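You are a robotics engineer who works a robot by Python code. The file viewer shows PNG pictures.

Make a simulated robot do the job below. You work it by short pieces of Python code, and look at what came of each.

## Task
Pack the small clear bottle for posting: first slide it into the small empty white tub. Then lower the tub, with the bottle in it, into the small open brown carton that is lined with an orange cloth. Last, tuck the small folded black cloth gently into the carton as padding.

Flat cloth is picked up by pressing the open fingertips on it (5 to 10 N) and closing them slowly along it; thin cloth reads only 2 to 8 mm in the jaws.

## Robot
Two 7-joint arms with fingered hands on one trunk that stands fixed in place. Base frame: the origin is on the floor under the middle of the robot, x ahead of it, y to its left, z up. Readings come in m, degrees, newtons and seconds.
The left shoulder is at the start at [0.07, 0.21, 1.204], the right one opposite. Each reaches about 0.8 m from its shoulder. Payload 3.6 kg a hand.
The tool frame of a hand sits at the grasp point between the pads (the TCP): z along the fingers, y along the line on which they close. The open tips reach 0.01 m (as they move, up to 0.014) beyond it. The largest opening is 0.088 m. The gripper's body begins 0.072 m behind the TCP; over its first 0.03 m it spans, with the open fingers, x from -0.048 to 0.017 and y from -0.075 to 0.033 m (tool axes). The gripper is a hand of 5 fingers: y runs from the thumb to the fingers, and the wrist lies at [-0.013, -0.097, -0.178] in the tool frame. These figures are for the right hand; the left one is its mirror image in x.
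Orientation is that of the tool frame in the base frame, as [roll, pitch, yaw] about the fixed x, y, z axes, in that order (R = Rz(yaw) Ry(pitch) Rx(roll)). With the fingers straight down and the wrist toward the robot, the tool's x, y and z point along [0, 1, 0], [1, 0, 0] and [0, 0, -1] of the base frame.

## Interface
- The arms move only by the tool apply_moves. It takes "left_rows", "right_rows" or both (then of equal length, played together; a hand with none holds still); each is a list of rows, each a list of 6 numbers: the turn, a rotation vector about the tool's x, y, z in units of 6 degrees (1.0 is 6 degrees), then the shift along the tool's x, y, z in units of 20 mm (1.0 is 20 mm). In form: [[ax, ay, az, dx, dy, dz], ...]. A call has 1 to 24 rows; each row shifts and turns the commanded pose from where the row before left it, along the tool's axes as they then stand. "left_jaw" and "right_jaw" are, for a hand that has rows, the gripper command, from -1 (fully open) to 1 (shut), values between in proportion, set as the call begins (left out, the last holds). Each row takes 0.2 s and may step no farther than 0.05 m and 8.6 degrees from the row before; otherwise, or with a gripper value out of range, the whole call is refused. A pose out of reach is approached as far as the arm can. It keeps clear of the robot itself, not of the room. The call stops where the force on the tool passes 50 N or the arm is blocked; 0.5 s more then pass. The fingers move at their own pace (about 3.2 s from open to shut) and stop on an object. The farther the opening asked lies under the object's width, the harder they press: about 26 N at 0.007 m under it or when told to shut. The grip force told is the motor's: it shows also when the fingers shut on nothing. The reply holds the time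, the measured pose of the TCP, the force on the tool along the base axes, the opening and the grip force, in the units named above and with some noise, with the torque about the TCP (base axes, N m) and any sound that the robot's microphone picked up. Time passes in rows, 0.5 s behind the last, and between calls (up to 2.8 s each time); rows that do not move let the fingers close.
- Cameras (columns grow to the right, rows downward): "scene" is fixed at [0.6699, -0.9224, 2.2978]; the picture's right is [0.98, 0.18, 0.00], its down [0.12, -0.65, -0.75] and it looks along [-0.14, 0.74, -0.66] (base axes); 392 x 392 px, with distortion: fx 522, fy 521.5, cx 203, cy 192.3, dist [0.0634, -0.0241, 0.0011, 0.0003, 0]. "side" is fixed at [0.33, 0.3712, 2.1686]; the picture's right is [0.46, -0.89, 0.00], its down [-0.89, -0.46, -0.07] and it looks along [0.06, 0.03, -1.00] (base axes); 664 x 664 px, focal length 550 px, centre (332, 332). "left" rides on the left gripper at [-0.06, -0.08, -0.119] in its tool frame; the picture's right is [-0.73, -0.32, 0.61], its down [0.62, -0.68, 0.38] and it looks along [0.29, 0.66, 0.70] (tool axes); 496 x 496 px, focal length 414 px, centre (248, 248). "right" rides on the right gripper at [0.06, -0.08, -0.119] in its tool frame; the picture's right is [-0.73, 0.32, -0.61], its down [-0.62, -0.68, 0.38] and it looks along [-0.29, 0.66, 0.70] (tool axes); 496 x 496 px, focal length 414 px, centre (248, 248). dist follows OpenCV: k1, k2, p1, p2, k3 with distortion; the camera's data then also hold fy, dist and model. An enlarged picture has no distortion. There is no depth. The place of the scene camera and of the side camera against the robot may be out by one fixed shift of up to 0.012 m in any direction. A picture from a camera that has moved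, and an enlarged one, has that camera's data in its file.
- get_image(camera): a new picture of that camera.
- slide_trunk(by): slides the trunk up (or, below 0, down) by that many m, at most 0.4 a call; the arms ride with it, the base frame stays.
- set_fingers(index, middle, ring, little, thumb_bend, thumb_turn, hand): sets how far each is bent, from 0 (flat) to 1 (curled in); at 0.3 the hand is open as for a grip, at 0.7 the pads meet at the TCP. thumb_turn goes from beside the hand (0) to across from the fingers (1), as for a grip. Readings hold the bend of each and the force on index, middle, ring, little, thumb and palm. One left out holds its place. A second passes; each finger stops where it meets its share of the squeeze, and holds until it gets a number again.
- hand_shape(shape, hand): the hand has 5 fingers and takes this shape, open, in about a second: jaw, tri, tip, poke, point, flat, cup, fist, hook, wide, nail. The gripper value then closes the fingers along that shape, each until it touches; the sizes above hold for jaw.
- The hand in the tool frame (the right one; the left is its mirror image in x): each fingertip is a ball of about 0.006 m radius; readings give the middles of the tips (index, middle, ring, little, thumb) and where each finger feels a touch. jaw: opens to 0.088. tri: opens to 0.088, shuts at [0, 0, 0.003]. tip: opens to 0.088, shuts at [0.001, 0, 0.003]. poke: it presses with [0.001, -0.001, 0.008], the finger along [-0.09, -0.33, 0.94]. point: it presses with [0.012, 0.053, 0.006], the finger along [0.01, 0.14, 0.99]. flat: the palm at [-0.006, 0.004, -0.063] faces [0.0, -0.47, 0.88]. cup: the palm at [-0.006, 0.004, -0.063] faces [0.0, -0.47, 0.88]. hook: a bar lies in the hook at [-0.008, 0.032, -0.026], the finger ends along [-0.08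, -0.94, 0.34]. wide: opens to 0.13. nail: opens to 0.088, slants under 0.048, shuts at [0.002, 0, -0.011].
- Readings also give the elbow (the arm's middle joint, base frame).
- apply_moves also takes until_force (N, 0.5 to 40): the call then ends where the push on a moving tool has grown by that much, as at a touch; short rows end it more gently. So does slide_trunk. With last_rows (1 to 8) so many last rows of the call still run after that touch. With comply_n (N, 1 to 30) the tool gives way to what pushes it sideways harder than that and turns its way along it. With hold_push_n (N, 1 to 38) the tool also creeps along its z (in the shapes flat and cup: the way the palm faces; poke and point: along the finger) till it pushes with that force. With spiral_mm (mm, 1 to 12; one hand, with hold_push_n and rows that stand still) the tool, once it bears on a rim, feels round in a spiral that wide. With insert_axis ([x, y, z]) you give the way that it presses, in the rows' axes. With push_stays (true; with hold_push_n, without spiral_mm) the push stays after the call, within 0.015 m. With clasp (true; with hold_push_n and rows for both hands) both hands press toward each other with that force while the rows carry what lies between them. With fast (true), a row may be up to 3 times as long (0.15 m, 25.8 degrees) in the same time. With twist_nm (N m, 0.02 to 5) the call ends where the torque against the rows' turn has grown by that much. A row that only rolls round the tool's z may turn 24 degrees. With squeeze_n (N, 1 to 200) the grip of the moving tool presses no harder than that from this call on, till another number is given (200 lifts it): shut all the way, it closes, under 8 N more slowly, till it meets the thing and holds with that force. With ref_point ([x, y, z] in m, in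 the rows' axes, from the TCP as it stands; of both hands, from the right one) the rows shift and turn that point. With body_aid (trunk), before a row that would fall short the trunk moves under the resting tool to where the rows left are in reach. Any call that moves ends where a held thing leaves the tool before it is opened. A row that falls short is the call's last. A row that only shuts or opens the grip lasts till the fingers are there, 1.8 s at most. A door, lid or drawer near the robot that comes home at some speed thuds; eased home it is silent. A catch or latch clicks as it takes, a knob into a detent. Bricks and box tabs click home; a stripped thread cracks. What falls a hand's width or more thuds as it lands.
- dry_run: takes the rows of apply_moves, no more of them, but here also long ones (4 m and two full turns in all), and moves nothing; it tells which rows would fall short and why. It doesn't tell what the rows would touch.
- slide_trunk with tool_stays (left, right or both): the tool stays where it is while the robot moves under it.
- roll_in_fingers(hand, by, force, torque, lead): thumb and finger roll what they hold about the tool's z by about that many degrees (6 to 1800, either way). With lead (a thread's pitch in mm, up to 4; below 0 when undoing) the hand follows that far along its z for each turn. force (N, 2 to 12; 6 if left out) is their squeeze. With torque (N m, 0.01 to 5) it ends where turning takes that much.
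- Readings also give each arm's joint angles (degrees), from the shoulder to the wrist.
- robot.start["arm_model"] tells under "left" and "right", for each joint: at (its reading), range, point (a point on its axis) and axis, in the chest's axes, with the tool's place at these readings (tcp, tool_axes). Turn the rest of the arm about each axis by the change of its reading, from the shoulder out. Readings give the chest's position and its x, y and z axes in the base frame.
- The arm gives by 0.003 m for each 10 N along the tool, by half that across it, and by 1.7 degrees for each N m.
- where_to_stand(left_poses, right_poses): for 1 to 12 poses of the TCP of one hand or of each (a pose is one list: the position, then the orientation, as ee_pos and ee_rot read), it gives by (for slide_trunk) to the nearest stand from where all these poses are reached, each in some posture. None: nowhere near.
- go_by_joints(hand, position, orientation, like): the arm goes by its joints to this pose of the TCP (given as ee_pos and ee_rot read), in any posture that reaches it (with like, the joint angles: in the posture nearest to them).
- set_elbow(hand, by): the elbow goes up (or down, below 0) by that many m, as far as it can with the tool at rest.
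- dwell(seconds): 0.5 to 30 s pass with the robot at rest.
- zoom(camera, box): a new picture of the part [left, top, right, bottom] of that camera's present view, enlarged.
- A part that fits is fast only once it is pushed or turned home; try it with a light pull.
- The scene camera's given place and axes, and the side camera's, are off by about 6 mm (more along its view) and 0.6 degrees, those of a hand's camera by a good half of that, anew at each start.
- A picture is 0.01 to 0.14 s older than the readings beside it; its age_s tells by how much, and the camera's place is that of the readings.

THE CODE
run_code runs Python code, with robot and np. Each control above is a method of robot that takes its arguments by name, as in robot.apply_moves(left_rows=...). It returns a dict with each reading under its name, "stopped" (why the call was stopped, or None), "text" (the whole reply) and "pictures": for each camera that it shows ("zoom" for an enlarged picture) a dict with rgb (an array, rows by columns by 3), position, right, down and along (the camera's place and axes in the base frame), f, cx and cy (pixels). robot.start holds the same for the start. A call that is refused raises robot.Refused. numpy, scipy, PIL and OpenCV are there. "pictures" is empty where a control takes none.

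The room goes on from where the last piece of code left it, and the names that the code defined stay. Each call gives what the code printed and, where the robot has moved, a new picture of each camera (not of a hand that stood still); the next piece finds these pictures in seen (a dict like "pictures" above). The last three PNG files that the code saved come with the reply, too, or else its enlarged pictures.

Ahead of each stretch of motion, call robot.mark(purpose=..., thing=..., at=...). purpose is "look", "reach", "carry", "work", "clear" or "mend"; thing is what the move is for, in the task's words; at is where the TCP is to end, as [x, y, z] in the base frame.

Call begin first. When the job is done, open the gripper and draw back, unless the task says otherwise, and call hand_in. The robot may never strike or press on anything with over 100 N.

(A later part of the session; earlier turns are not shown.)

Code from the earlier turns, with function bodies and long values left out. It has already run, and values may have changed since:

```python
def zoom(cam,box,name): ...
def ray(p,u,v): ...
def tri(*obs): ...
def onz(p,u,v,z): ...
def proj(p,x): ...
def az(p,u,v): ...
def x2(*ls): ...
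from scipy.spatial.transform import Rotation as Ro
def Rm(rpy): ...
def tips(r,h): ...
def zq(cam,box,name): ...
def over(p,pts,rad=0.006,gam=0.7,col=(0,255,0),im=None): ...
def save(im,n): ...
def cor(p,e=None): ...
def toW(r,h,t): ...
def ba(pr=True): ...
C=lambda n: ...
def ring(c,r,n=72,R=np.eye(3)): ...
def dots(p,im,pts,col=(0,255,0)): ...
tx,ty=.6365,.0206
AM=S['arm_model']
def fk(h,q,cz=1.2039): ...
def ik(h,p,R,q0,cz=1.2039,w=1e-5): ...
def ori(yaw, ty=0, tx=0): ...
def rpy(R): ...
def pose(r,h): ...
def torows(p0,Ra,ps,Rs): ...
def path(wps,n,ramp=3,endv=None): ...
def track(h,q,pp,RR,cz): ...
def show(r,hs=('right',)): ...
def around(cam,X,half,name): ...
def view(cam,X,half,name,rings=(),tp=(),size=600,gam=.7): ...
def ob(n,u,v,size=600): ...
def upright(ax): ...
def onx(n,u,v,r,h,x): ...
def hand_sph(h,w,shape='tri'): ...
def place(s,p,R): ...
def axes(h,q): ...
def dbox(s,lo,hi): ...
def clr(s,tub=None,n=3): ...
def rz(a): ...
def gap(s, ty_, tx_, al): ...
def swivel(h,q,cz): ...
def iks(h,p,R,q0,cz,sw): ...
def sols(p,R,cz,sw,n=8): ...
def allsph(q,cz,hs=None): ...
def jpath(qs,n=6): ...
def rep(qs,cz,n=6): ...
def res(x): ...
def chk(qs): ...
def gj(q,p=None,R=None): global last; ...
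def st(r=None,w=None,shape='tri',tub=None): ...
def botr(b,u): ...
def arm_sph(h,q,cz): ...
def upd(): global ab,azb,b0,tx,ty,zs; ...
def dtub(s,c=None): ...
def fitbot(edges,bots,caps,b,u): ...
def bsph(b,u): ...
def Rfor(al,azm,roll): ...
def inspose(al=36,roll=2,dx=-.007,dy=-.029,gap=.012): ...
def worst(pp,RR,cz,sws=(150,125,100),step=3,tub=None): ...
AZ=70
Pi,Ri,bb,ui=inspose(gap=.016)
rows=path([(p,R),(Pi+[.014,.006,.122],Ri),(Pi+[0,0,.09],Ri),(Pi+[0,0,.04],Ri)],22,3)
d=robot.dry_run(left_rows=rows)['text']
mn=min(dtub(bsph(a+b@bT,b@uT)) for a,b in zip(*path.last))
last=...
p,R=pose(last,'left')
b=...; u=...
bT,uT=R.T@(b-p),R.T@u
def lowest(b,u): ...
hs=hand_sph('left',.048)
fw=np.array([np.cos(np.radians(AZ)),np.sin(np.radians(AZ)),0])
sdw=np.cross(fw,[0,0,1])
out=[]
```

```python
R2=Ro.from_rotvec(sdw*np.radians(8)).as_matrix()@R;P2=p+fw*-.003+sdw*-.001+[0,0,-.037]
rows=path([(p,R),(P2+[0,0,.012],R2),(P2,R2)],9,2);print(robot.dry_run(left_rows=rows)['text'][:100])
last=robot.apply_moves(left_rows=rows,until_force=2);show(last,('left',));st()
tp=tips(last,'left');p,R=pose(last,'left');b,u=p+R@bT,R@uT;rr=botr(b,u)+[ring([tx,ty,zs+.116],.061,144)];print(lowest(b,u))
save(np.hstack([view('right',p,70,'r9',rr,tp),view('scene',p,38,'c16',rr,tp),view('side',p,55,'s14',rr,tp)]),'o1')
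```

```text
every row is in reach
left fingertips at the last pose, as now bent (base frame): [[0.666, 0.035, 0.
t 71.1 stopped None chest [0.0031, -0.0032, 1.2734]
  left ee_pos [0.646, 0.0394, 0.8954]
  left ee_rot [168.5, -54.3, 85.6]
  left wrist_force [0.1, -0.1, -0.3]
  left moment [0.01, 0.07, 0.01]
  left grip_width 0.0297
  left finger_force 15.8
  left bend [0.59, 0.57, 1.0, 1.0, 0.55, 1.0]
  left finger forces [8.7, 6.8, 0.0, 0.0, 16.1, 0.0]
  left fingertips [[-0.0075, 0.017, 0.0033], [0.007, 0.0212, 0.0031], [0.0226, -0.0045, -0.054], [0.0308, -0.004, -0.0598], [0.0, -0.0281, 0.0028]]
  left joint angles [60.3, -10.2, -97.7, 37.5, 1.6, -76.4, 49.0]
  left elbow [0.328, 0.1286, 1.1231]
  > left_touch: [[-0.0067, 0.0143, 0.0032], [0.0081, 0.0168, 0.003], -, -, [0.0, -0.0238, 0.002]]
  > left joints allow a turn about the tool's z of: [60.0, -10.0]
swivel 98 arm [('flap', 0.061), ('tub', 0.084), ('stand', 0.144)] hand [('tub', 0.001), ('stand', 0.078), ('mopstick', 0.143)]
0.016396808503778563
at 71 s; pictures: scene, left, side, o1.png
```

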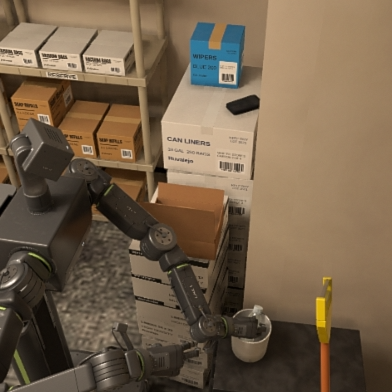

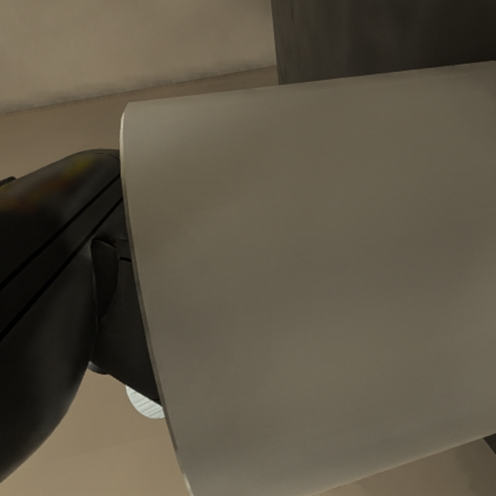

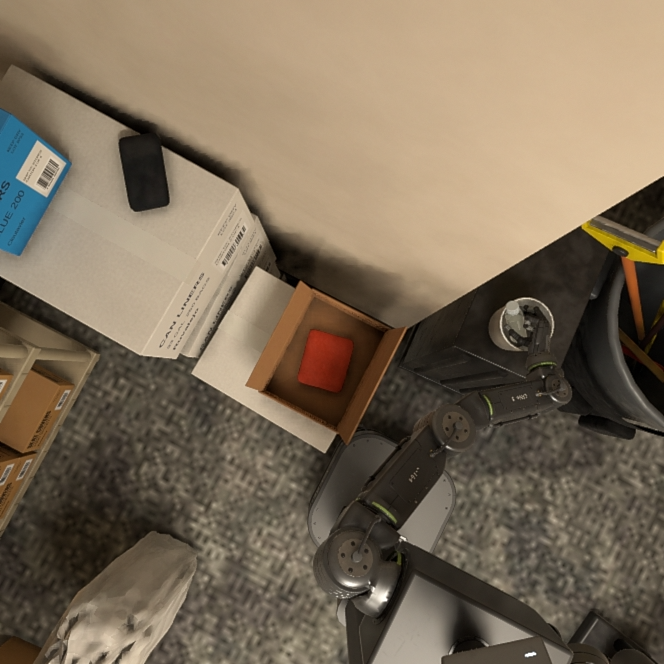

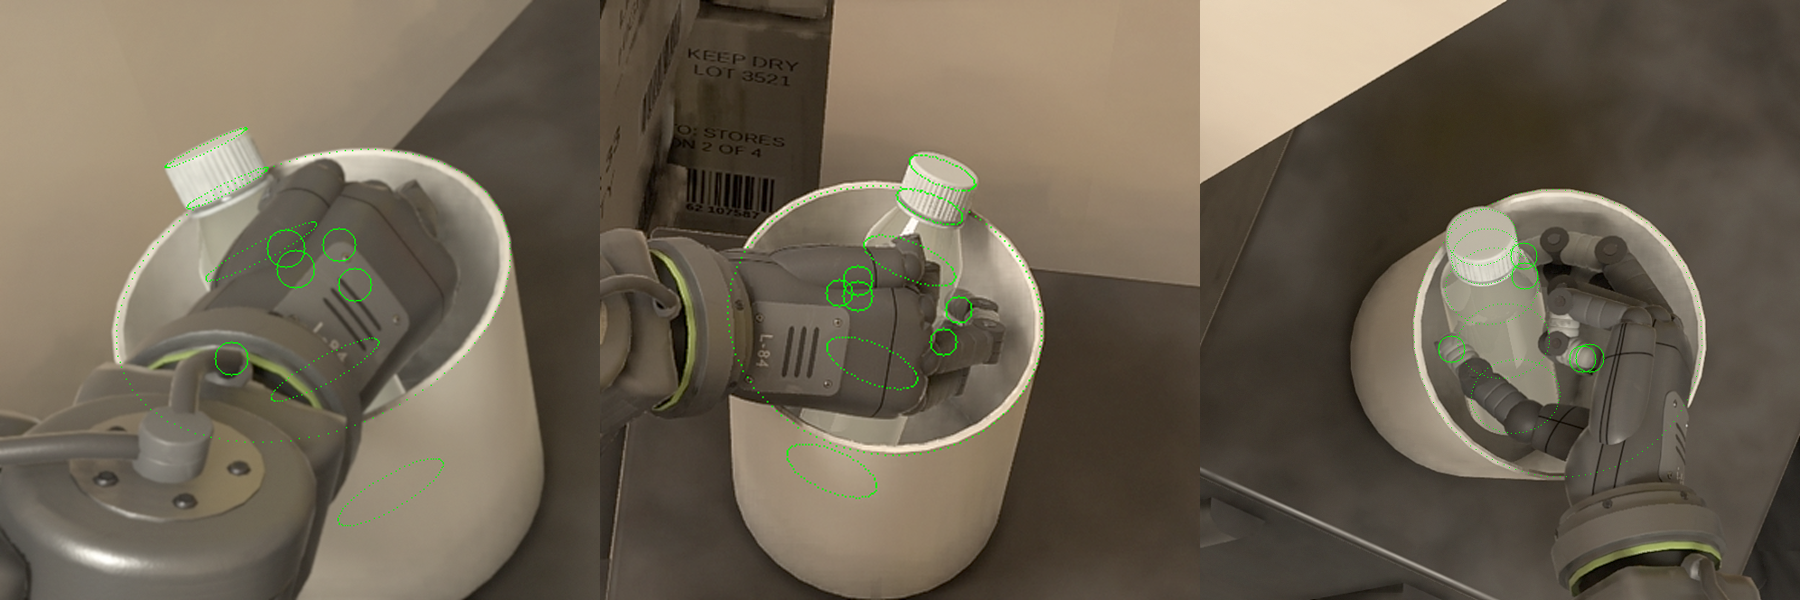

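```python
robot.mark(purpose='clear',thing='small clear bottle',at=[float(v) for v in p+[-.01,-.03,.07]])
last=robot.apply_moves(left_rows=[[0]*6]*2,left_jaw=-0.07);show(last,('left',));st()
tp=tips(last,'left');rr=[ring([tx,ty,zs+.116],.061,144)]
save(np.hstack([view('right',p,70,'r9',rr,tp),view('scene',p,38,'c16',rr,tp),view('side',p,55,'s14',rr,tp)]),'o1')
```

```text
t 72.8 stopped None chest [0.0029, -0.0031, 1.2734]
  left ee_pos [0.6461, 0.0399, 0.8951]
  left ee_rot [168.5, -54.3, 85.6]
  left wrist_force [-0.5, -0.1, -0.2]
  left moment [0.01, 0.04, 0.0]
  left grip_width 0.0482
  left finger_force 0.2
  left bend [0.48, 0.48, 0.96, 0.97, 0.48, 1.0]
  left finger forces [0.0, 0.0, 0.1, 0.0, 0.1, 0.0]
  left fingertips [[-0.0058, 0.0299, 0.0047], [0.0068, 0.0304, 0.0039], [0.022, -0.0055, -0.0478], [0.0298, -0.0068, -0.0527], [0.0003, -0.0307, 0.0027]]
  left joint angles [60.2, -10.1, -97.7, 37.4, 1.6, -76.2, 49.0]
  left elbow [0.324, 0.1276, 1.122]
  > left_mean force: [0.24, 0.0, -0.38]
  > right_mean force: [0.07, -0.11, 0.29]
  > left joints allow a turn about the tool's z of: [60.0, -10.0]
swivel 98 arm [('flap', 0.062), ('tub', 0.083), ('stand', 0.144)] hand [('tub', 0.001), ('stand', 0.078), ('mopstick', 0.14)]
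at 73 s; pictures: scene, left, side, o1.png
```

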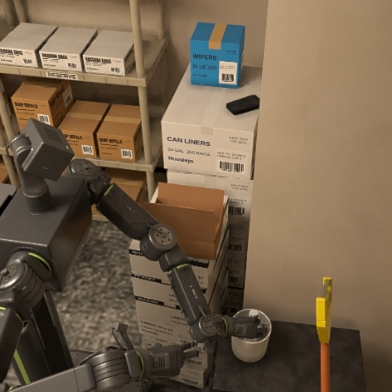

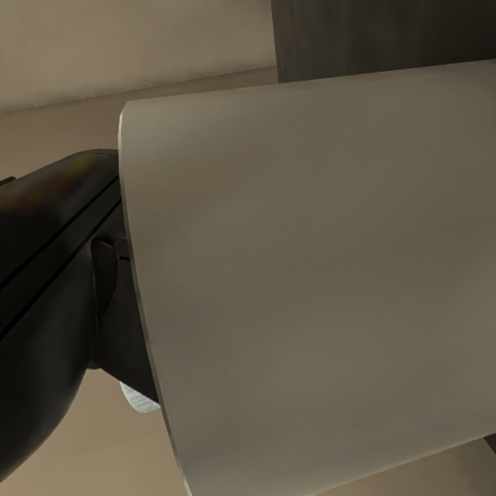

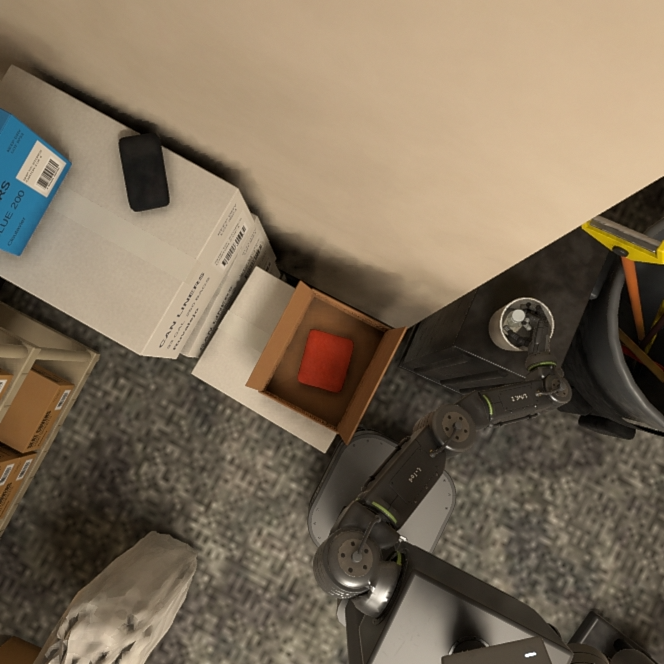

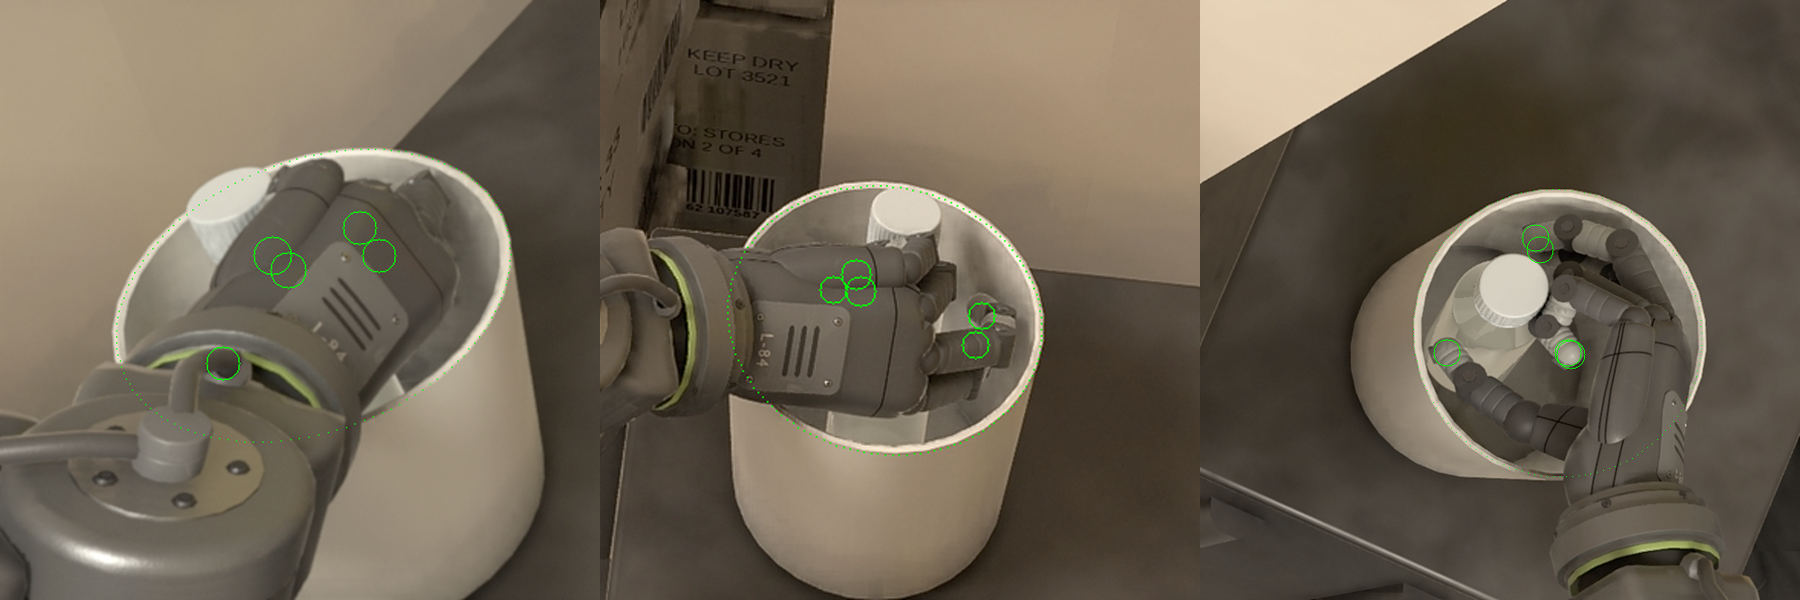

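```python
c,e=tri(ob('c16',305,208),ob('s14',315,282),ob('r9',230,197));print(c,e)
b,u=fitbot([ob('c16',227,425),ob('c16',326,430),ob('s14',232,322),ob('s14',256,284),ob('s14',328,345),ob('s14',300,382)],[],[ob('c16',305,208),ob('s14',315,282),ob('r9',230,197)],c-[0,0,.136],np.array([0,0,1.]))
print(b,u,np.degrees(np.arccos(u[2])))
rr=botr(b,u)
save(np.hstack([view('side',p,36,'s15',rr,[],size=800),view('scene',p,28,'c17',rr,[],size=800)]),'o1')
```

```text
[0.6429 0.0513 0.9465] [0.0016, 0.0013, 0.0017]
fit res mm 14.9
[0.6389432  0.06607558 0.81662486] [-0.01194421 -0.14373107  0.9895447 ] 8.292490338626077
at 73 s; pictures: o1.png
```

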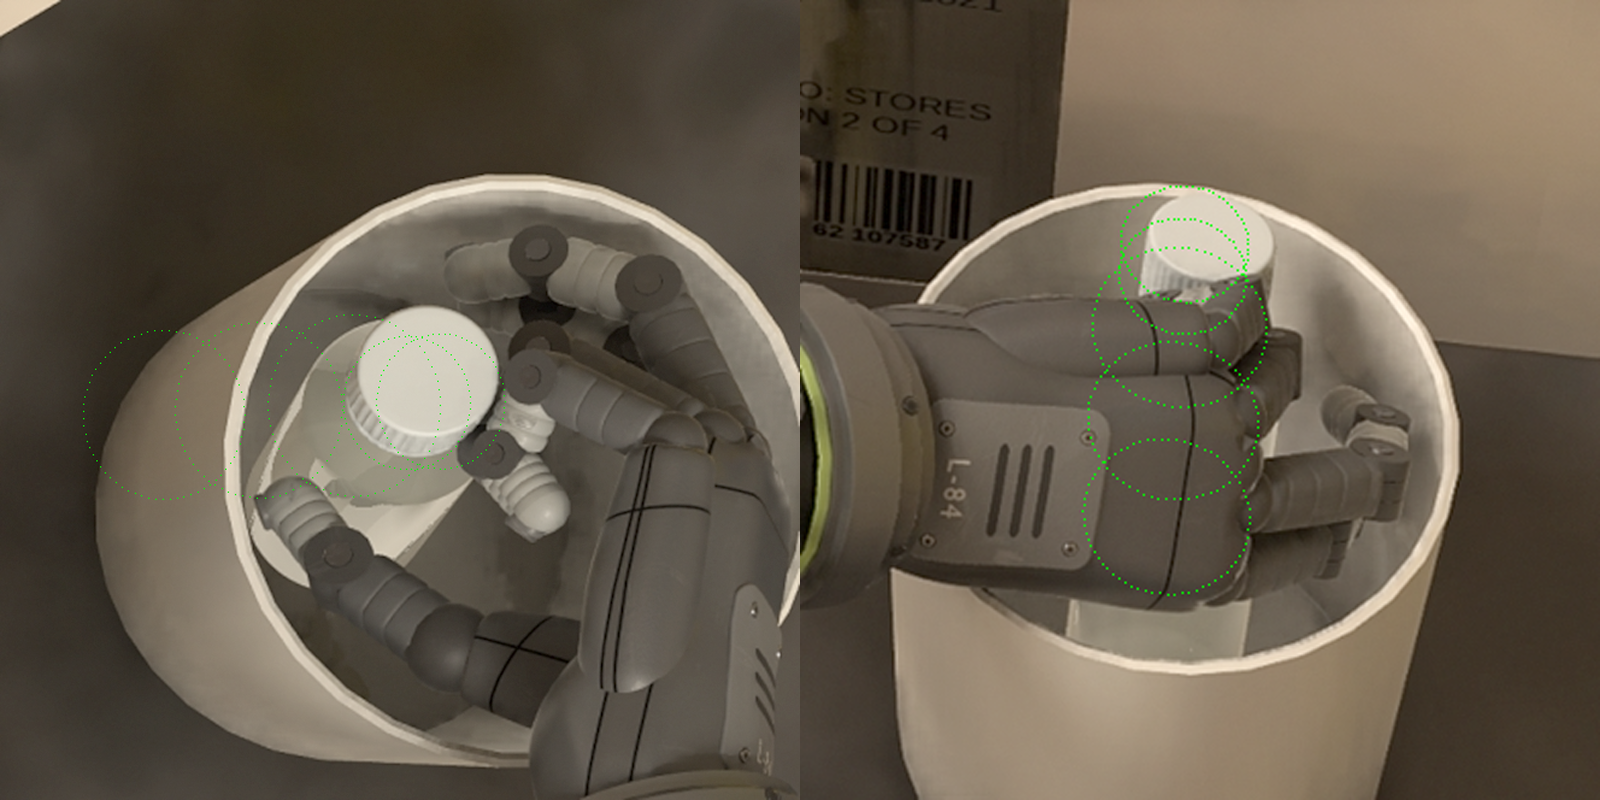

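```python
b=onz(*ob('s15',335,508,800),zs+.007);u=(c-b)/np.linalg.norm(c-b)
b,u=fitbot([ob('c17',270,620,800),ob('c17',446,630,800),ob('s15',270,445,800),ob('s15',305,380,800),ob('s15',468,490,800),ob('s15',410,562,800)],[],[ob('c16',305,208),ob('s14',315,282),ob('r9',230,197)],b,u)
print(b,u,np.degrees(np.arccos(u[2])))
p,R=pose(last,'left');H=hand_sph('left',.048);Bs=bsph(b,u)
def dss(A,B):return (np.linalg.norm(A[:,None,:3]-B[None,:,:3],axis=2)-A[:,None,3]-B[None,:,3]).min()
print(tips(last,'left').round(3))
for d in([0,0,1],[-.1,-.2,1],[-.15,-.4,1],[-.25,-.3,1],[0,-.5,1]):
    d=np.array(d,float);print(d,[(round(dss(place(H,p+d*t,R),Bs)*1000),round(dtub(place(H,p+d*t,R))*1000)) for t in(0,.005,.01,.02,.03,.045,.06)])
```

```text
fit res mm 1.5
[0.64019721 0.02054235 0.81406437] [0.01946293 0.22583864 0.97397028] 13.10143802652949
[[0.676 0.033 0.891]
 [0.677 0.04  0.902]
 [0.629 0.017 0.94 ]
 [0.627 0.018 0.949]
 [0.617 0.049 0.89 ]]
[0. 0. 1.] [(-2, 1), (-2, 4), (-1, 4), (0, 8), (1, 13), (2, 18), (6, 29)]
[-0.1 -0.2  1. ] [(-2, 1), (-1, 3), (1, 5), (1, 10), (3, 18), (8, 22), (13, 32)]
[-0.15 -0.4   1.  ] [(-2, 1), (0, 3), (1, 6), (2, 11), (5, 17), (13, 25), (21, 34)]
[-0.25 -0.3   1.  ] [(-2, 1), (0, 3), (2, 6), (4, 12), (8, 16), (11, 20), (19, 29)]
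[ 0.  -0.5  1. ] [(-2, 1), (0, 3), (-1, 5), (0, 9), (2, 12), (11, 19), (18, 28)]
at 73 s; pictures: none, as the robot has not moved
```

```python
d=np.array([-.2,-.42,1])
rows=path([(p,R),(p+d*.06,R)],12,3);print(robot.dry_run(left_rows=rows)['text'][:100])
last=robot.apply_moves(left_rows=rows);show(last,('left',));st()
tp=tips(last,'left');rr=[ring([tx,ty,zs+.116],.061,144)];X=[tx,ty,.9]
save(np.hstack([view('right',X,70,'r9',rr,tp),view('scene',X,38,'c16',rr,tp),view('side',X,55,'s14',rr,tp)]),'o1')
```

```text
every row is in reach
left fingertips at the last pose, as now bent (base frame): [[0.665, 0.007, 0.
t 75.8 stopped None chest [0.0028, -0.0032, 1.2737]
  left ee_pos [0.6359, 0.0149, 0.9555]
  left ee_rot [168.9, -54.1, 85.2]
  left wrist_force [0.1, 0.1, 0.7]
  left moment [-0.01, 0.01, 0.01]
  left grip_width 0.0481
  left finger_force 0.1
  left bend [0.48, 0.48, 0.95, 0.96, 0.48, 1.0]
  left finger forces [0.0, 0.0, 0.0, 0.0, 0.0, 0.0]
  left fingertips [[-0.0058, 0.0299, 0.0047], [0.0068, 0.0304, 0.0039], [0.021, -0.0051, -0.046], [0.0308, -0.0066, -0.0519], [0.0003, -0.0307, 0.0027]]
  left joint angles [45.3, -13.0, -52.9, 52.0, -38.5, -80.9, 23.7]
  left elbow [0.2945, 0.119, 1.0796]
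  > left joints allow a turn about the tool's z of: [50.0, 0.0]
swivel 149 arm [('flap', 0.064), ('tub', 0.136), ('cR', 0.142)] hand [('tub', 0.033), ('stand', 0.139), ('mop', 0.144)]
at 76 s; pictures: scene, left, side, o1.png
```

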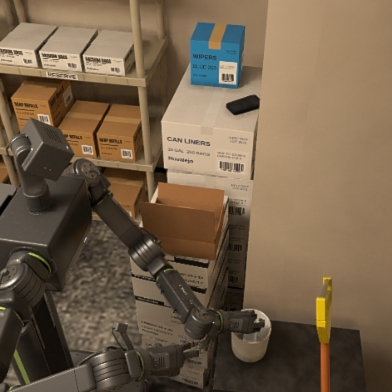

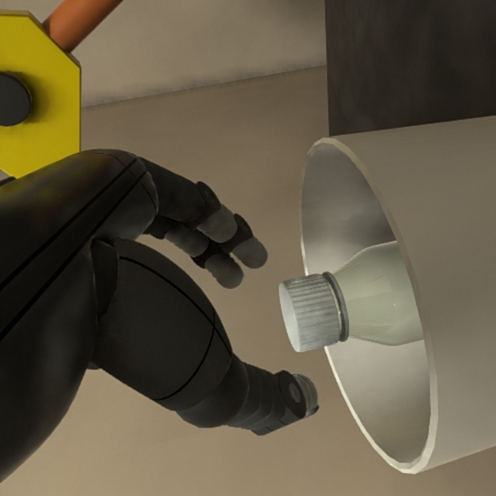

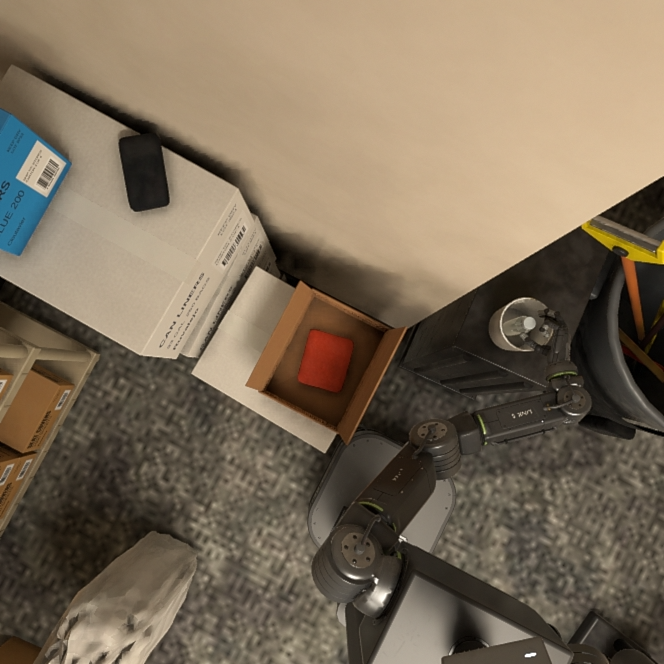

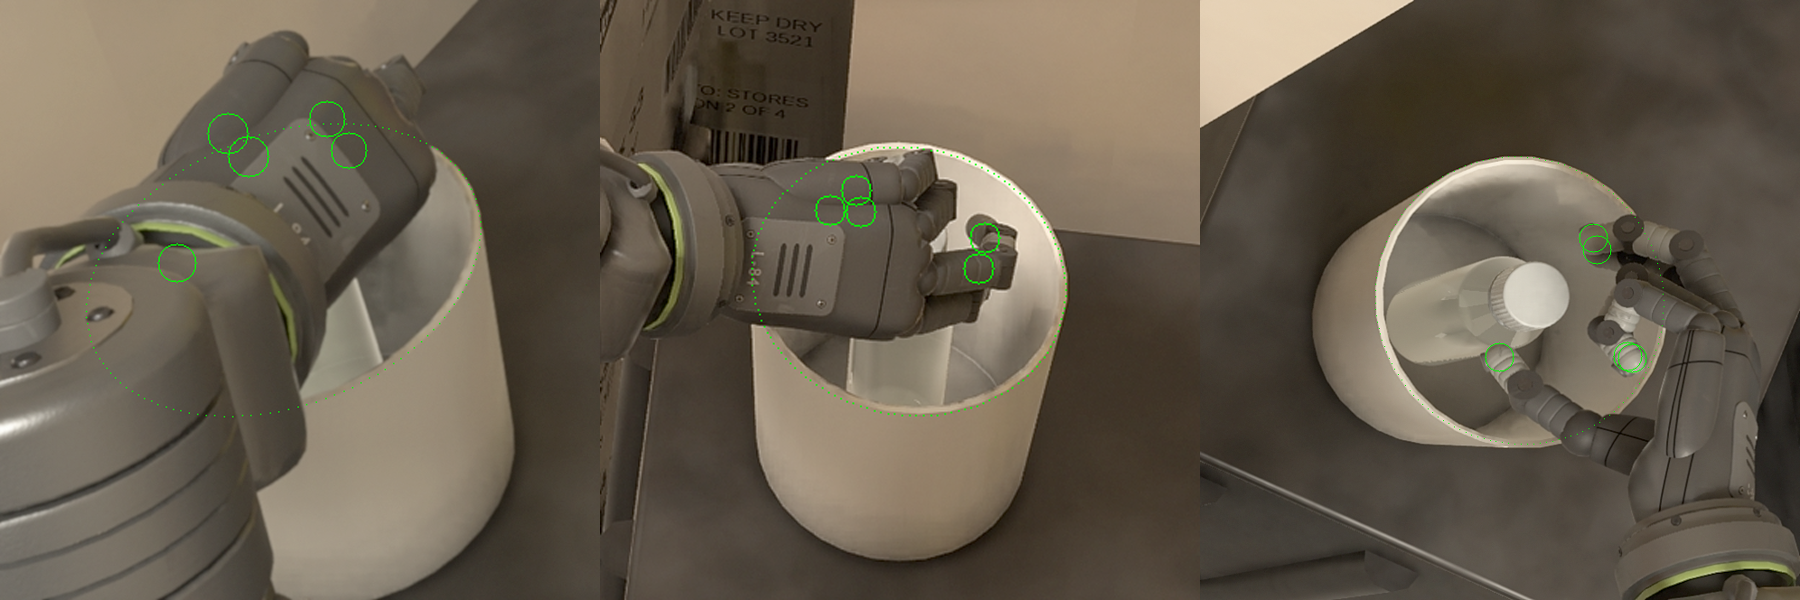

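```python
c,e=tri(ob('s14',337,296),(cor(dict(seen['left'],cam='left')),290,316));print(c,e)
Bc=np.array([c[0],c[1],zs+.005]);Bs=bsph(Bc,np.array([0,0,1.]))
p,R=pose(last,'left');print([round(dss(place(hand_sph('left',.048),p+[0,0,t],R),Bs),3) for t in(0,.01,.02)],last['trunk travel left (down, up)'])
def rimpose(psi,tx_,depth=.019):
    yv=np.array([np.cos(np.radians(psi)),np.sin(np.radians(psi)),0]);return np.array([tx,ty,zs+.116-depth])-yv*.0595,ori(psi,0,tx_),yv
for psi in(0,10,20):
    Gt,Rt,yv=rimpose(psi,-20)
    print(psi,[(w,round(min(dss(place(hand_sph('left',w),Gt+[0,0,z],Rt),Bs) for z in np.arange(0,.05,.005)),4),round(min(dtub(place(hand_sph('left',w),Gt+[0,0,z],Rt)) for z in np.arange(0,.05,.005)),4)) for w in(.018,.024)])
    rows=path([(p+[0,0,.122],R),(Gt+[0,0,.085],Rt),(Gt,Rt)],18)
    print('   ',np.linalg.norm(Gt+Rt@[.013,-.097,-.178]-[.073,.209,1.396]).round(3),worst(*path.last,1.396))
```

```text
[0.6397 0.0186 0.9442] [0.0013, 0.0013]
[np.float64(0.01), np.float64(0.015), np.float64(0.023)] [-0.809, 0.131]
0 [(0.018, np.float64(0.0079), np.float64(0.0056)), (0.024, np.float64(0.0064), np.float64(0.0084))]
    0.535 [(150, ('flap', -0.011), 81, np.float64(0.0)), (125, ('flap', -0.033), 81, np.float64(0.003)), (100, ('flap', 0.003), 81, np.float64(0.005))]
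10 [(0.018, np.float64(0.0078), np.float64(0.0056)), (0.024, np.float64(0.0063), np.float64(0.0084))]
    0.549 [(150, ('flap', 0.013), 81, np.float64(0.001)), (125, ('flap', -0.005), 81, np.float64(0.003)), (100, ('flap', 0.025), 81, np.float64(0.006))]
20 [(0.018, np.float64(0.0077), np.float64(0.0056)), (0.024, np.float64(0.0062), np.float64(0.0084))]
    0.569 [(150, ('flap', 0.043), 81, np.float64(0.001)), (125, ('flap', 0.032), 81, np.float64(0.004)), (100, ('flap', 0.031), 81, np.float64(0.006))]
at 76 s; pictures: none, as the robot has not moved
```

```python
psi=18;Gt,Rt,yv=rimpose(psi,-20)
robot.mark(purpose='reach',thing='small white tub',at=[float(v) for v in Gt])
last=robot.slide_trunk(by=.12);cz=last['chest position'][2];p,R=pose(last,'left');print(p,cz)
def tubpose(c,psi,tx_=-20):
    yv=np.array([np.cos(np.radians(psi)),np.sin(np.radians(psi)),0]);return np.array(c)+[0,0,.097]-yv*.0595,ori(psi,0,tx_)
rows=path([(p,R),(Gt+[0,0,.075],Rt),(Gt,Rt)],9,1)
wp=[(Gt,Rt),tubpose([tx,ty,zs+.05],psi),tubpose([.60,.02,1.0],5),tubpose([.52,.08,1.17],-5),tubpose([.42,.25,1.18],-20),tubpose([.36,.395,1.17],-35),tubpose([.36,.395,.91],-35)]
rows+=path(wp,15,1);print(robot.dry_run(left_rows=rows)['text'][:300]);print(worst(*path.last,cz,(150,125,100,60),1))
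```

```text
[0.6351 0.0144 1.0744] 1.3928
left hand would fall short: row 13, 14, 15, 16, 17, 18, 19, 20, 21, 22, 23 (row 13: the arm would meet the robot's body; short by 0.027 m and 1.0 degrees; another posture of the arm reaches the last pose; with body_aid the robot looks for a place from which the rows are in reach)
left fingertips at 
[(150, ('flap', -0.006), 81, np.float64(0.076)), (125, ('flap', -0.012), 81, np.float64(0.076)), (100, ('flap', 0.045), 81, np.float64(0.04)), (60, ('flapL', 0.08), 78, np.float64(0.04))]
at 78 s; pictures: scene, right, left, side
```

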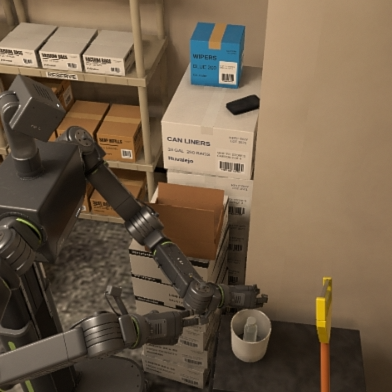

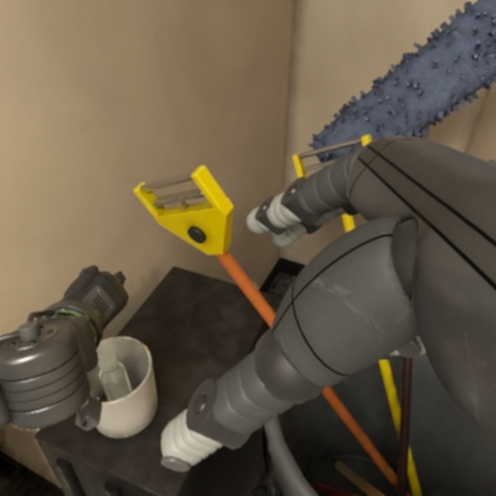

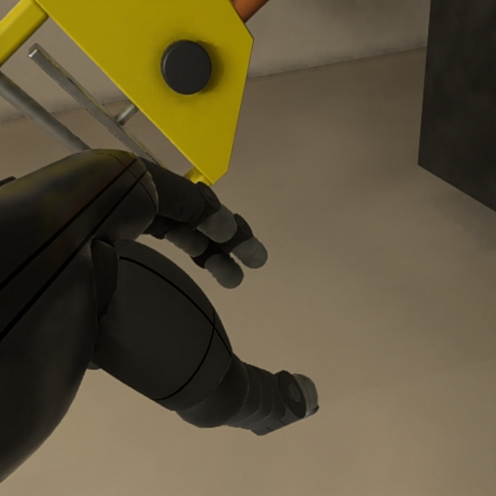

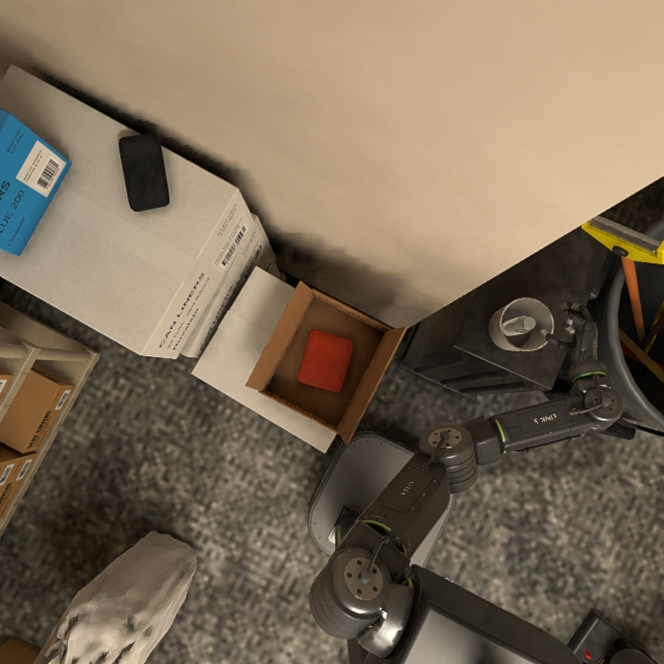

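```python
AM['left']['range'][5]=[-110,110]
def table(poses,tub=None):
    sws=(180,160,140,120,100,80,60,40);print('sw',sws)
    for nm,(a,b) in poses:
        q=np.array([40,-10,-10,60,0,-60,0.]);o=[]
        for sw in sws:
            q,e=iks('left',a,b,q,cz,sw);c=clr(arm_sph('left',q,cz),tub)[0];o.append('%4d/%4d%s%s'%(q[5],c[1]*1000,c[0][0],'!' if e>.001 else ' '))
        print('%-22s'%nm,' '.join(o),'q4',round(q[3]))
table([('now',(p,R))]+[('pre %d'%s_,tubpose([tx,ty,zs+.075],s_)) for s_ in(18,5)]+[('grasp %d'%s_,tubpose([tx,ty,zs],s_)) for s_ in(18,5,-10)]+
 [(str((c_,s_)),tubpose(c_,s_)) for c_,s_ in(([.63,.02,.95],-10),([.63,.02,.95],-25),([.62,.02,1.1],-25),([.58,.05,1.17],-35),([.49,.12,1.18],-50),([.43,.26,1.18],-60),([.36,.395,1.17],-60),([.36,.395,.91],-60),([.36,.395,.91],-45))])
AM['left']['range'][5]=[-81,81]
```

```text
sw (180, 160, 140, 120, 100, 80, 60, 40)
now                     -70/ 133f   -77/ 111f   -82/ 102f   -85/ 110f   -86/ 127f   -84/ 155f   -80/ 189f   -73/ 207w  q4 50
pre 18                  -61/  93f   -69/  49f   -75/  20f   -78/  18f   -79/  47f   -77/  92f   -72/ 142f   -65/ 184w  q4 71
pre 5                   -50/  75f   -58/  18f   -63/ -22f   -67/ -19f   -68/  24f   -68/  75f   -65/ 123f   -60/ 162w  q4 80
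grasp 18                -51/  99f   -57/  66f   -63/  47f   -66/  46f   -67/  57f   -66/  83f   -63/ 115f   -61/ 137f  q4 51
grasp 5                 -39/  76f   -46/  34f   -52/   4f   -56/  -6f   -59/  12f   -59/  47f   -58/  89f   -56/ 119f  q4 62
grasp -10               -27/  60f   -31/  11f   -36/ -32f   -40/ -42f   -43/  -9f   -46/  27f   -47/  58f   -47/  88f  q4 68
([0.63, 0.02, 0.95], -10)  -55/  62f   -58/  -8f   -60/ -56f   -61/  -3f   -60/  40f   -59/  85f   -57/ 130f   -54/ 146w  q4 98
([0.63, 0.02, 0.95], -25)  -55/  47f   -51/ -18f   -48/ -47f   -44/  -6f   -41/  33f   -39/  73f   -39/ 100f   -40/ 118f  q4 97
([0.62, 0.02, 1.1], -25)  -82/  46f   -78/ -30f   -72/ -13f   -64/  64f   -56/ 134w   -47/ 136w   -40/ 141w   -34/ 142w  q4 113
([0.58, 0.05, 1.17], -35)  -99/  24f   -90/ -33f   -79/  28f   -66/ 113f   -52/ 137w   -38/ 137w   -25/ 138w   -19/ 145w  q4 121
([0.49, 0.12, 1.18], -50) -109/ -54f   -97/ -10f   -79/  79f   -61/ 165f   -43/ 187w   -25/ 186w   -18/ 187w!  -18/ 187w! q4 130
([0.43, 0.26, 1.18], -60) -109/  56f! -107/  70f   -89/ 151f   -73/ 180c   -58/ 217c   -55/ 219w!  -55/ 219w!  -55/ 219w! q4 118
([0.36, 0.395, 1.17], -60) -109/ 145c! -109/ 145c! -104/ 150c   -90/ 175c   -80/ 196c   -80/ 196c!  -80/ 196c!  -80/ 196c! q4 102
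([0.36, 0.395, 0.91], -60) -109/  45c! -109/  45c   -97/  45c   -84/  44c   -72/  46c   -62/  48c   -55/  50c   -55/  51c! q4 81
([0.36, 0.395, 0.91], -45) -109/  73f  -101/  73f   -87/  74f   -72/  73f   -58/  74f   -46/  74f   -40/  73f   -40/  73f! q4 93
at 78 s; pictures: none, as the robot has not moved
```

```python
qn=np.array(last['left_joint angles']);print(qn)
psi=15;Gt,Rt,yv=rimpose(psi,-20);Pp=Gt+[0,0,.07]
qp,e=iks('left',Pp,Rt,np.array([90,5,-110,70,40,-70,30.]),cz,72);print(qp.round(),e)
H=hand_sph('left',.048)
for q in jpath([qn,qp],10):
    a,b,_=fk('left',q,cz);print(a.round(3),round(swivel('left',q,cz)),clr(arm_sph('left',q,cz))[0],clr(place(H,a,b))[0],round(dss(place(H,a,b),Bs),3))
```

```text
[ 45.  -13.  -52.6  52.2 -38.8 -81.   23.5]
[  72.    2. -123.   72.   20.  -73.  123.] 1.2299130911702152e-08
[0.632 0.016 1.075] 150 ('flap', 0.1) ('tub', 0.144) 0.115
[ 0.637 -0.01   1.084] 142 ('flap', 0.099) ('mop', 0.141) 0.121
[ 0.637 -0.033  1.087] 134 ('flap', 0.099) ('mop', 0.142) 0.126
[ 0.635 -0.053  1.086] 127 ('flap', 0.1) ('tub', 0.144) 0.13
[ 0.629 -0.067  1.079] 119 ('flap', 0.1) ('tub', 0.138) 0.132
[ 0.622 -0.076  1.067] 111 ('flap', 0.098) ('tub', 0.129) 0.129
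[ 0.613 -0.076  1.051] 104 ('flap', 0.097) ('tub', 0.116) 0.122
[ 0.604 -0.069  1.033] 96 ('flap', 0.097) ('tub', 0.1) 0.111
[ 0.596 -0.054  1.012] 88 ('flap', 0.099) ('tub', 0.08) 0.085
[ 0.589 -0.029  0.992] 80 ('flap', 0.101) ('tub', 0.059) 0.055
[0.582 0.004 0.973] 72 ('flap', 0.105) ('tub', 0.04) 0.031
at 78 s; pictures: none, as the robot has not moved
```

```python
robot.mark(purpose='reach',thing='small white tub',at=[float(v) for v in Gt])
gj(qp,Pp,Rt);st()
p,R=pose(last,'left')
wp=[(Gt,Rt),tubpose([tx,ty,zs+.04],psi),tubpose([.635,.02,.97],-15),tubpose([.58,.05,1.17],-35),tubpose([.49,.12,1.18],-45),tubpose([.43,.26,1.18],-48),tubpose([.36,.395,1.17],-45),tubpose([.36,.395,.91],-45)]
rows=torows(p,R,[Gt],[Rt])+path(wp,23,1);print(robot.dry_run(left_rows=rows)['text'][:300])
tp=tips(last,'left');rr=[ring([tx,ty,zs+.116],.061,144),ring([tx,ty,zs+.116],.058,144)]
save(np.hstack([view('left',Gt,200,'l9',rr,tp),view('scene',Gt+[.02,0,.03],38,'c16',rr,tp),view('right',Gt,70,'r9',rr,tp)]),'o1')
```

```text
t 80.7 stopped None chest [0.0038, -0.0023, 1.3932]
  left ee_pos [0.5818, 0.0048, 0.974]
  left ee_rot [160.0, -0.2, 104.9]
  left wrist_force [0.3, 0.6, 0.7]
  left moment [-0.01, 0.0, 0.0]
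  left grip_width 0.048
  left finger_force 0.0
  left bend [0.48, 0.48, 0.95, 0.96, 0.48, 1.0]
  left finger forces [0.0, 0.0, 0.1, 0.1, 0.0, 0.1]
  left fingertips [[-0.0058, 0.0299, 0.0047], [0.0068, 0.0304, 0.0039], [0.021, -0.0051, -0.046], [0.0308, -0.0066, -0.0519], [0.0005, -0.0292, 0.0027]]
  left joint angles [72.4, 2.8, -123.0, 73.6, 19.5, -74.1, 123.6]
  left elbow [0.36, 0.2025, 1.2857]
swivel 72 arm [('flap', 0.104), ('wall', 0.164), ('tub', 0.198)] hand [('tub', 0.041), ('stand', 0.149), ('wall', 0.151)]
every row is in reach
left fingertips at the last pose, as now bent (base frame): [[0.333, 0.41, 1.01], [0.343, 0.42, 1.01], [0.317, 0.466, 1.045], [0.322, 0.475, 1.05], [0.298, 0.455, 0.991]]
at 81 s; pictures: scene, left, side, o1.png
```

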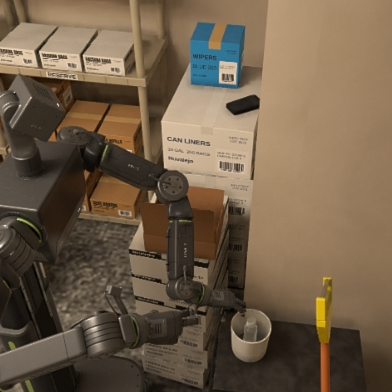

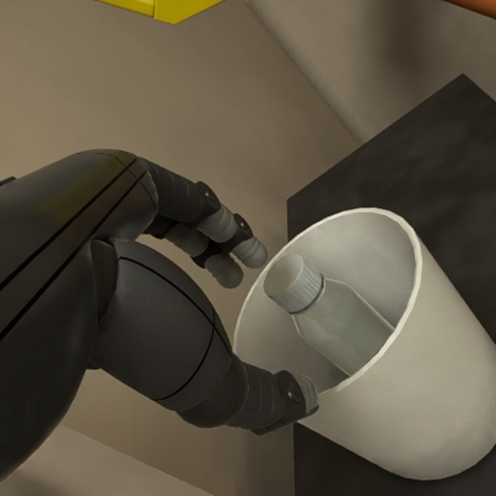

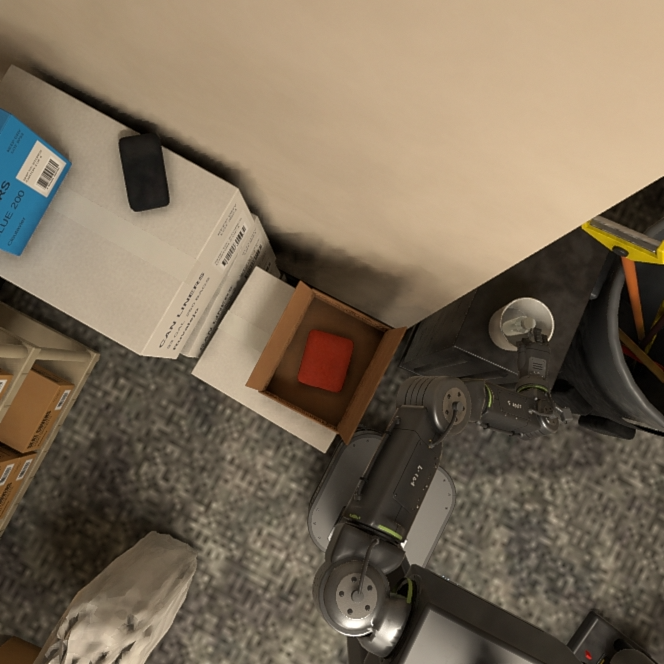

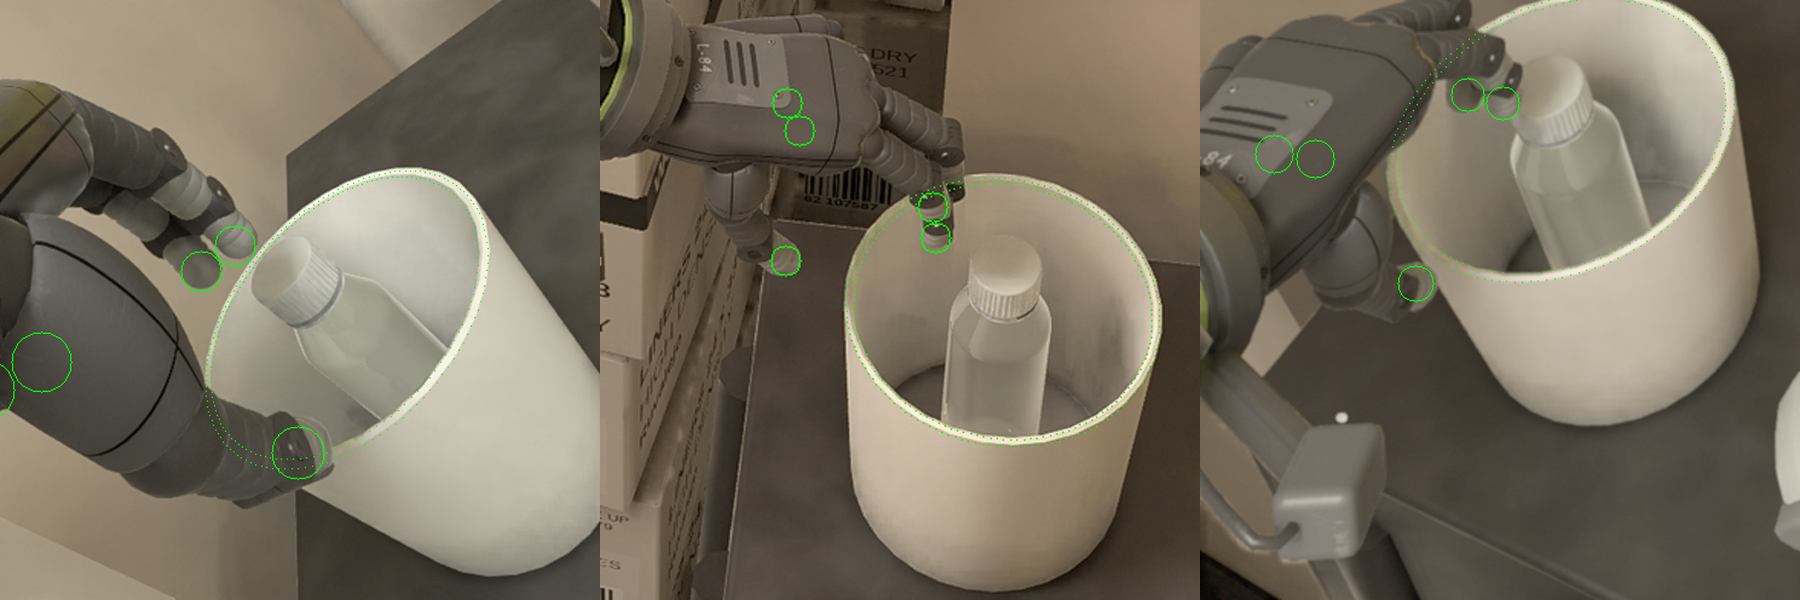

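```python
p,R=pose(last,'left');X=p+R@[0,.02,-.025]
H=place(hand_sph('left',.048),p,R);pts=H[[0,3,7,11,12,15,19,23],:3]
save(np.hstack([view('scene',X,22,'c18',[],pts),view('left',X,90,'l10',[],pts),view('right',X,45,'r10',[],pts)]),'o1')
```

```text
at 81 s; pictures: o1.png
```

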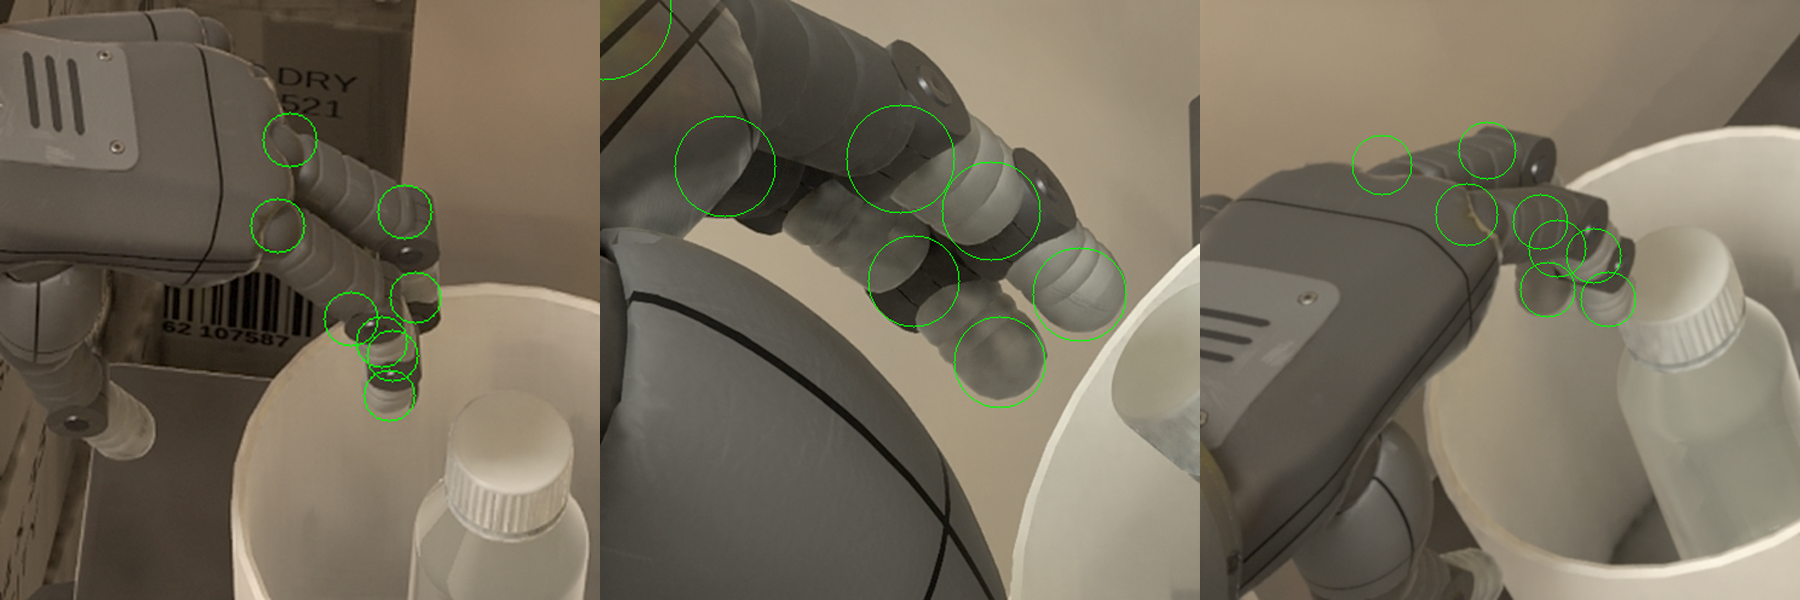

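```python
Gt,Rt,yv=rimpose(psi,-24,.023);Gt=Gt-yv*.001
def tubpose(c,psi,tx_=-24):
    yv=np.array([np.cos(np.radians(psi)),np.sin(np.radians(psi)),0]);return np.array(c)+[0,0,.093]-yv*.0605,ori(psi,0,tx_)
wp=[(Gt,Rt),tubpose([tx,ty,zs+.04],psi),tubpose([.635,.02,.97],-15),tubpose([.58,.05,1.17],-35),tubpose([.49,.12,1.18],-45),tubpose([.43,.26,1.18],-48),tubpose([.36,.395,1.17],-45),tubpose([.36,.395,.91],-45)]
d=robot.dry_run(left_rows=torows(p,R,[Gt],[Rt])+path(wp,23,1))['text'];print(d[:200])
rows=path([(p,R),(Gt+[0,0,.042]-yv*.004,Rt),(Gt,Rt)],12,3)
ws=np.maximum(.022,.048-.004*np.arange(12))
cl=[(round(dss(place(hand_sph('left',w),a,b),Bs)*1000),round(dtub(place(hand_sph('left',w),a,b))*1000)) for w,a,b in zip(ws,*path.last)];print(cl)
if d.startswith('every') and np.min(cl)>=3:
    last=robot.apply_moves(left_rows=rows,left_jaw=.5);show(last,('left',));st()
    if np.linalg.norm(np.array(last['left_ee_pos'])-Gt)<.003 and max(last['left_finger forces'])<.5:
        last=robot.apply_moves(left_rows=[[0]*6]*3,left_jaw=1,squeeze_n=24);show(last,('left',))
    tp=tips(last,'left')
    save(np.hstack([view('left',Gt,200,'l9',rr,tp),view('scene',Gt+[.03,0,0],38,'c16',rr,tp),view('right',Gt+[.03,0,0],70,'r9',rr,tp)]),'o1')
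```

```text
every row is in reach
left fingertips at the last pose, as now bent (base frame): [[0.332, 0.411, 1.009], [0.342, 0.421, 1.009], [0.314, 0.468, 1.04], [0.319, 0.478, 1.045], [0.298, 0.455, 0.985]]
[(30, 40), (28, 36), (26, 31), (24, 25), (21, 20), (17, 15), (15, 10), (14, 5), (13, 5), (11, 6), (9, 7), (8, 6)]
t 83.5 stopped None chest [0.0036, -0.0029, 1.3933]
  left ee_pos [0.5821, 0.0029, 0.8977]
  left ee_rot [156.2, 0.0, 104.8]
  left wrist_force [-0.3, -0.3, -0.1]
  left moment [-0.02, 0.03, 0.01]
  left grip_width 0.02
  left finger_force 0.0
  left bend [0.6, 0.6, 0.95, 0.96, 0.61, 1.0]
  left finger forces [0.1, 0.0, 0.1, 0.0, 0.0, 0.0]
  left fingertips [[-0.0075, 0.0158, 0.0033], [0.0071, 0.0168, 0.0032], [0.0204, -0.0057, -0.047], [0.0308, -0.0066, -0.0519], [-0.0002, -0.0169, 0.0032]]
  left joint angles [54.9, -1.6, -114.8, 52.7, 1.6, -68.1, 121.9]
  left elbow [0.315, 0.1773, 1.2083]
  > left joints allow a turn about the tool's z of: [140.0, -30.0]
swivel 86 arm [('flap', 0.063), ('tub', 0.153), ('stand', 0.195)] hand [('tub', 0.005), ('stand', 0.077), ('wall', 0.154)]
t 85.5 stopped None chest [0.0039, -0.0031, 1.3933]
  left ee_pos [0.5821, 0.0027, 0.8973]
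  left ee_rot [156.3, -0.1, 104.8]
  left wrist_force [0.2, -0.8, 0.9]
  left moment [0.01, 0.07, 0.04]
  left grip_width 0.0005
  left finger_force 17.2
  left bend [0.7, 0.7, 1.0, 1.0, 0.7, 1.0]
  left finger forces [7.7, 7.5, 0.0, 0.0, 15.4, 0.0]
  left fingertips [[-0.0068, 0.0054, 0.0036], [0.0085, 0.0065, 0.0038], [0.0208, -0.0057, -0.0519], [0.0312, -0.0064, -0.0569], [0.0005, -0.0068, 0.002]]
  left joint angles [54.9, -1.6, -114.7, 52.7, 1.6, -68.0, 121.9]
  left elbow [0.3151, 0.1764, 1.2085]
  > left_mean force: [0.11, -0.07, 0.13]
  > left_touch: [[-0.0078, 0.0035, 0.0022], [0.0091, 0.0034, 0.0015], -, -, [0.0002, -0.0028, 0.0022]]
  > right_mean force: [-0.04, 0.03, -0.12]
  > left joints allow a turn about the tool's z of: [140.0, -30.0]
at 86 s; pictures: scene, left, side, o1.png
```

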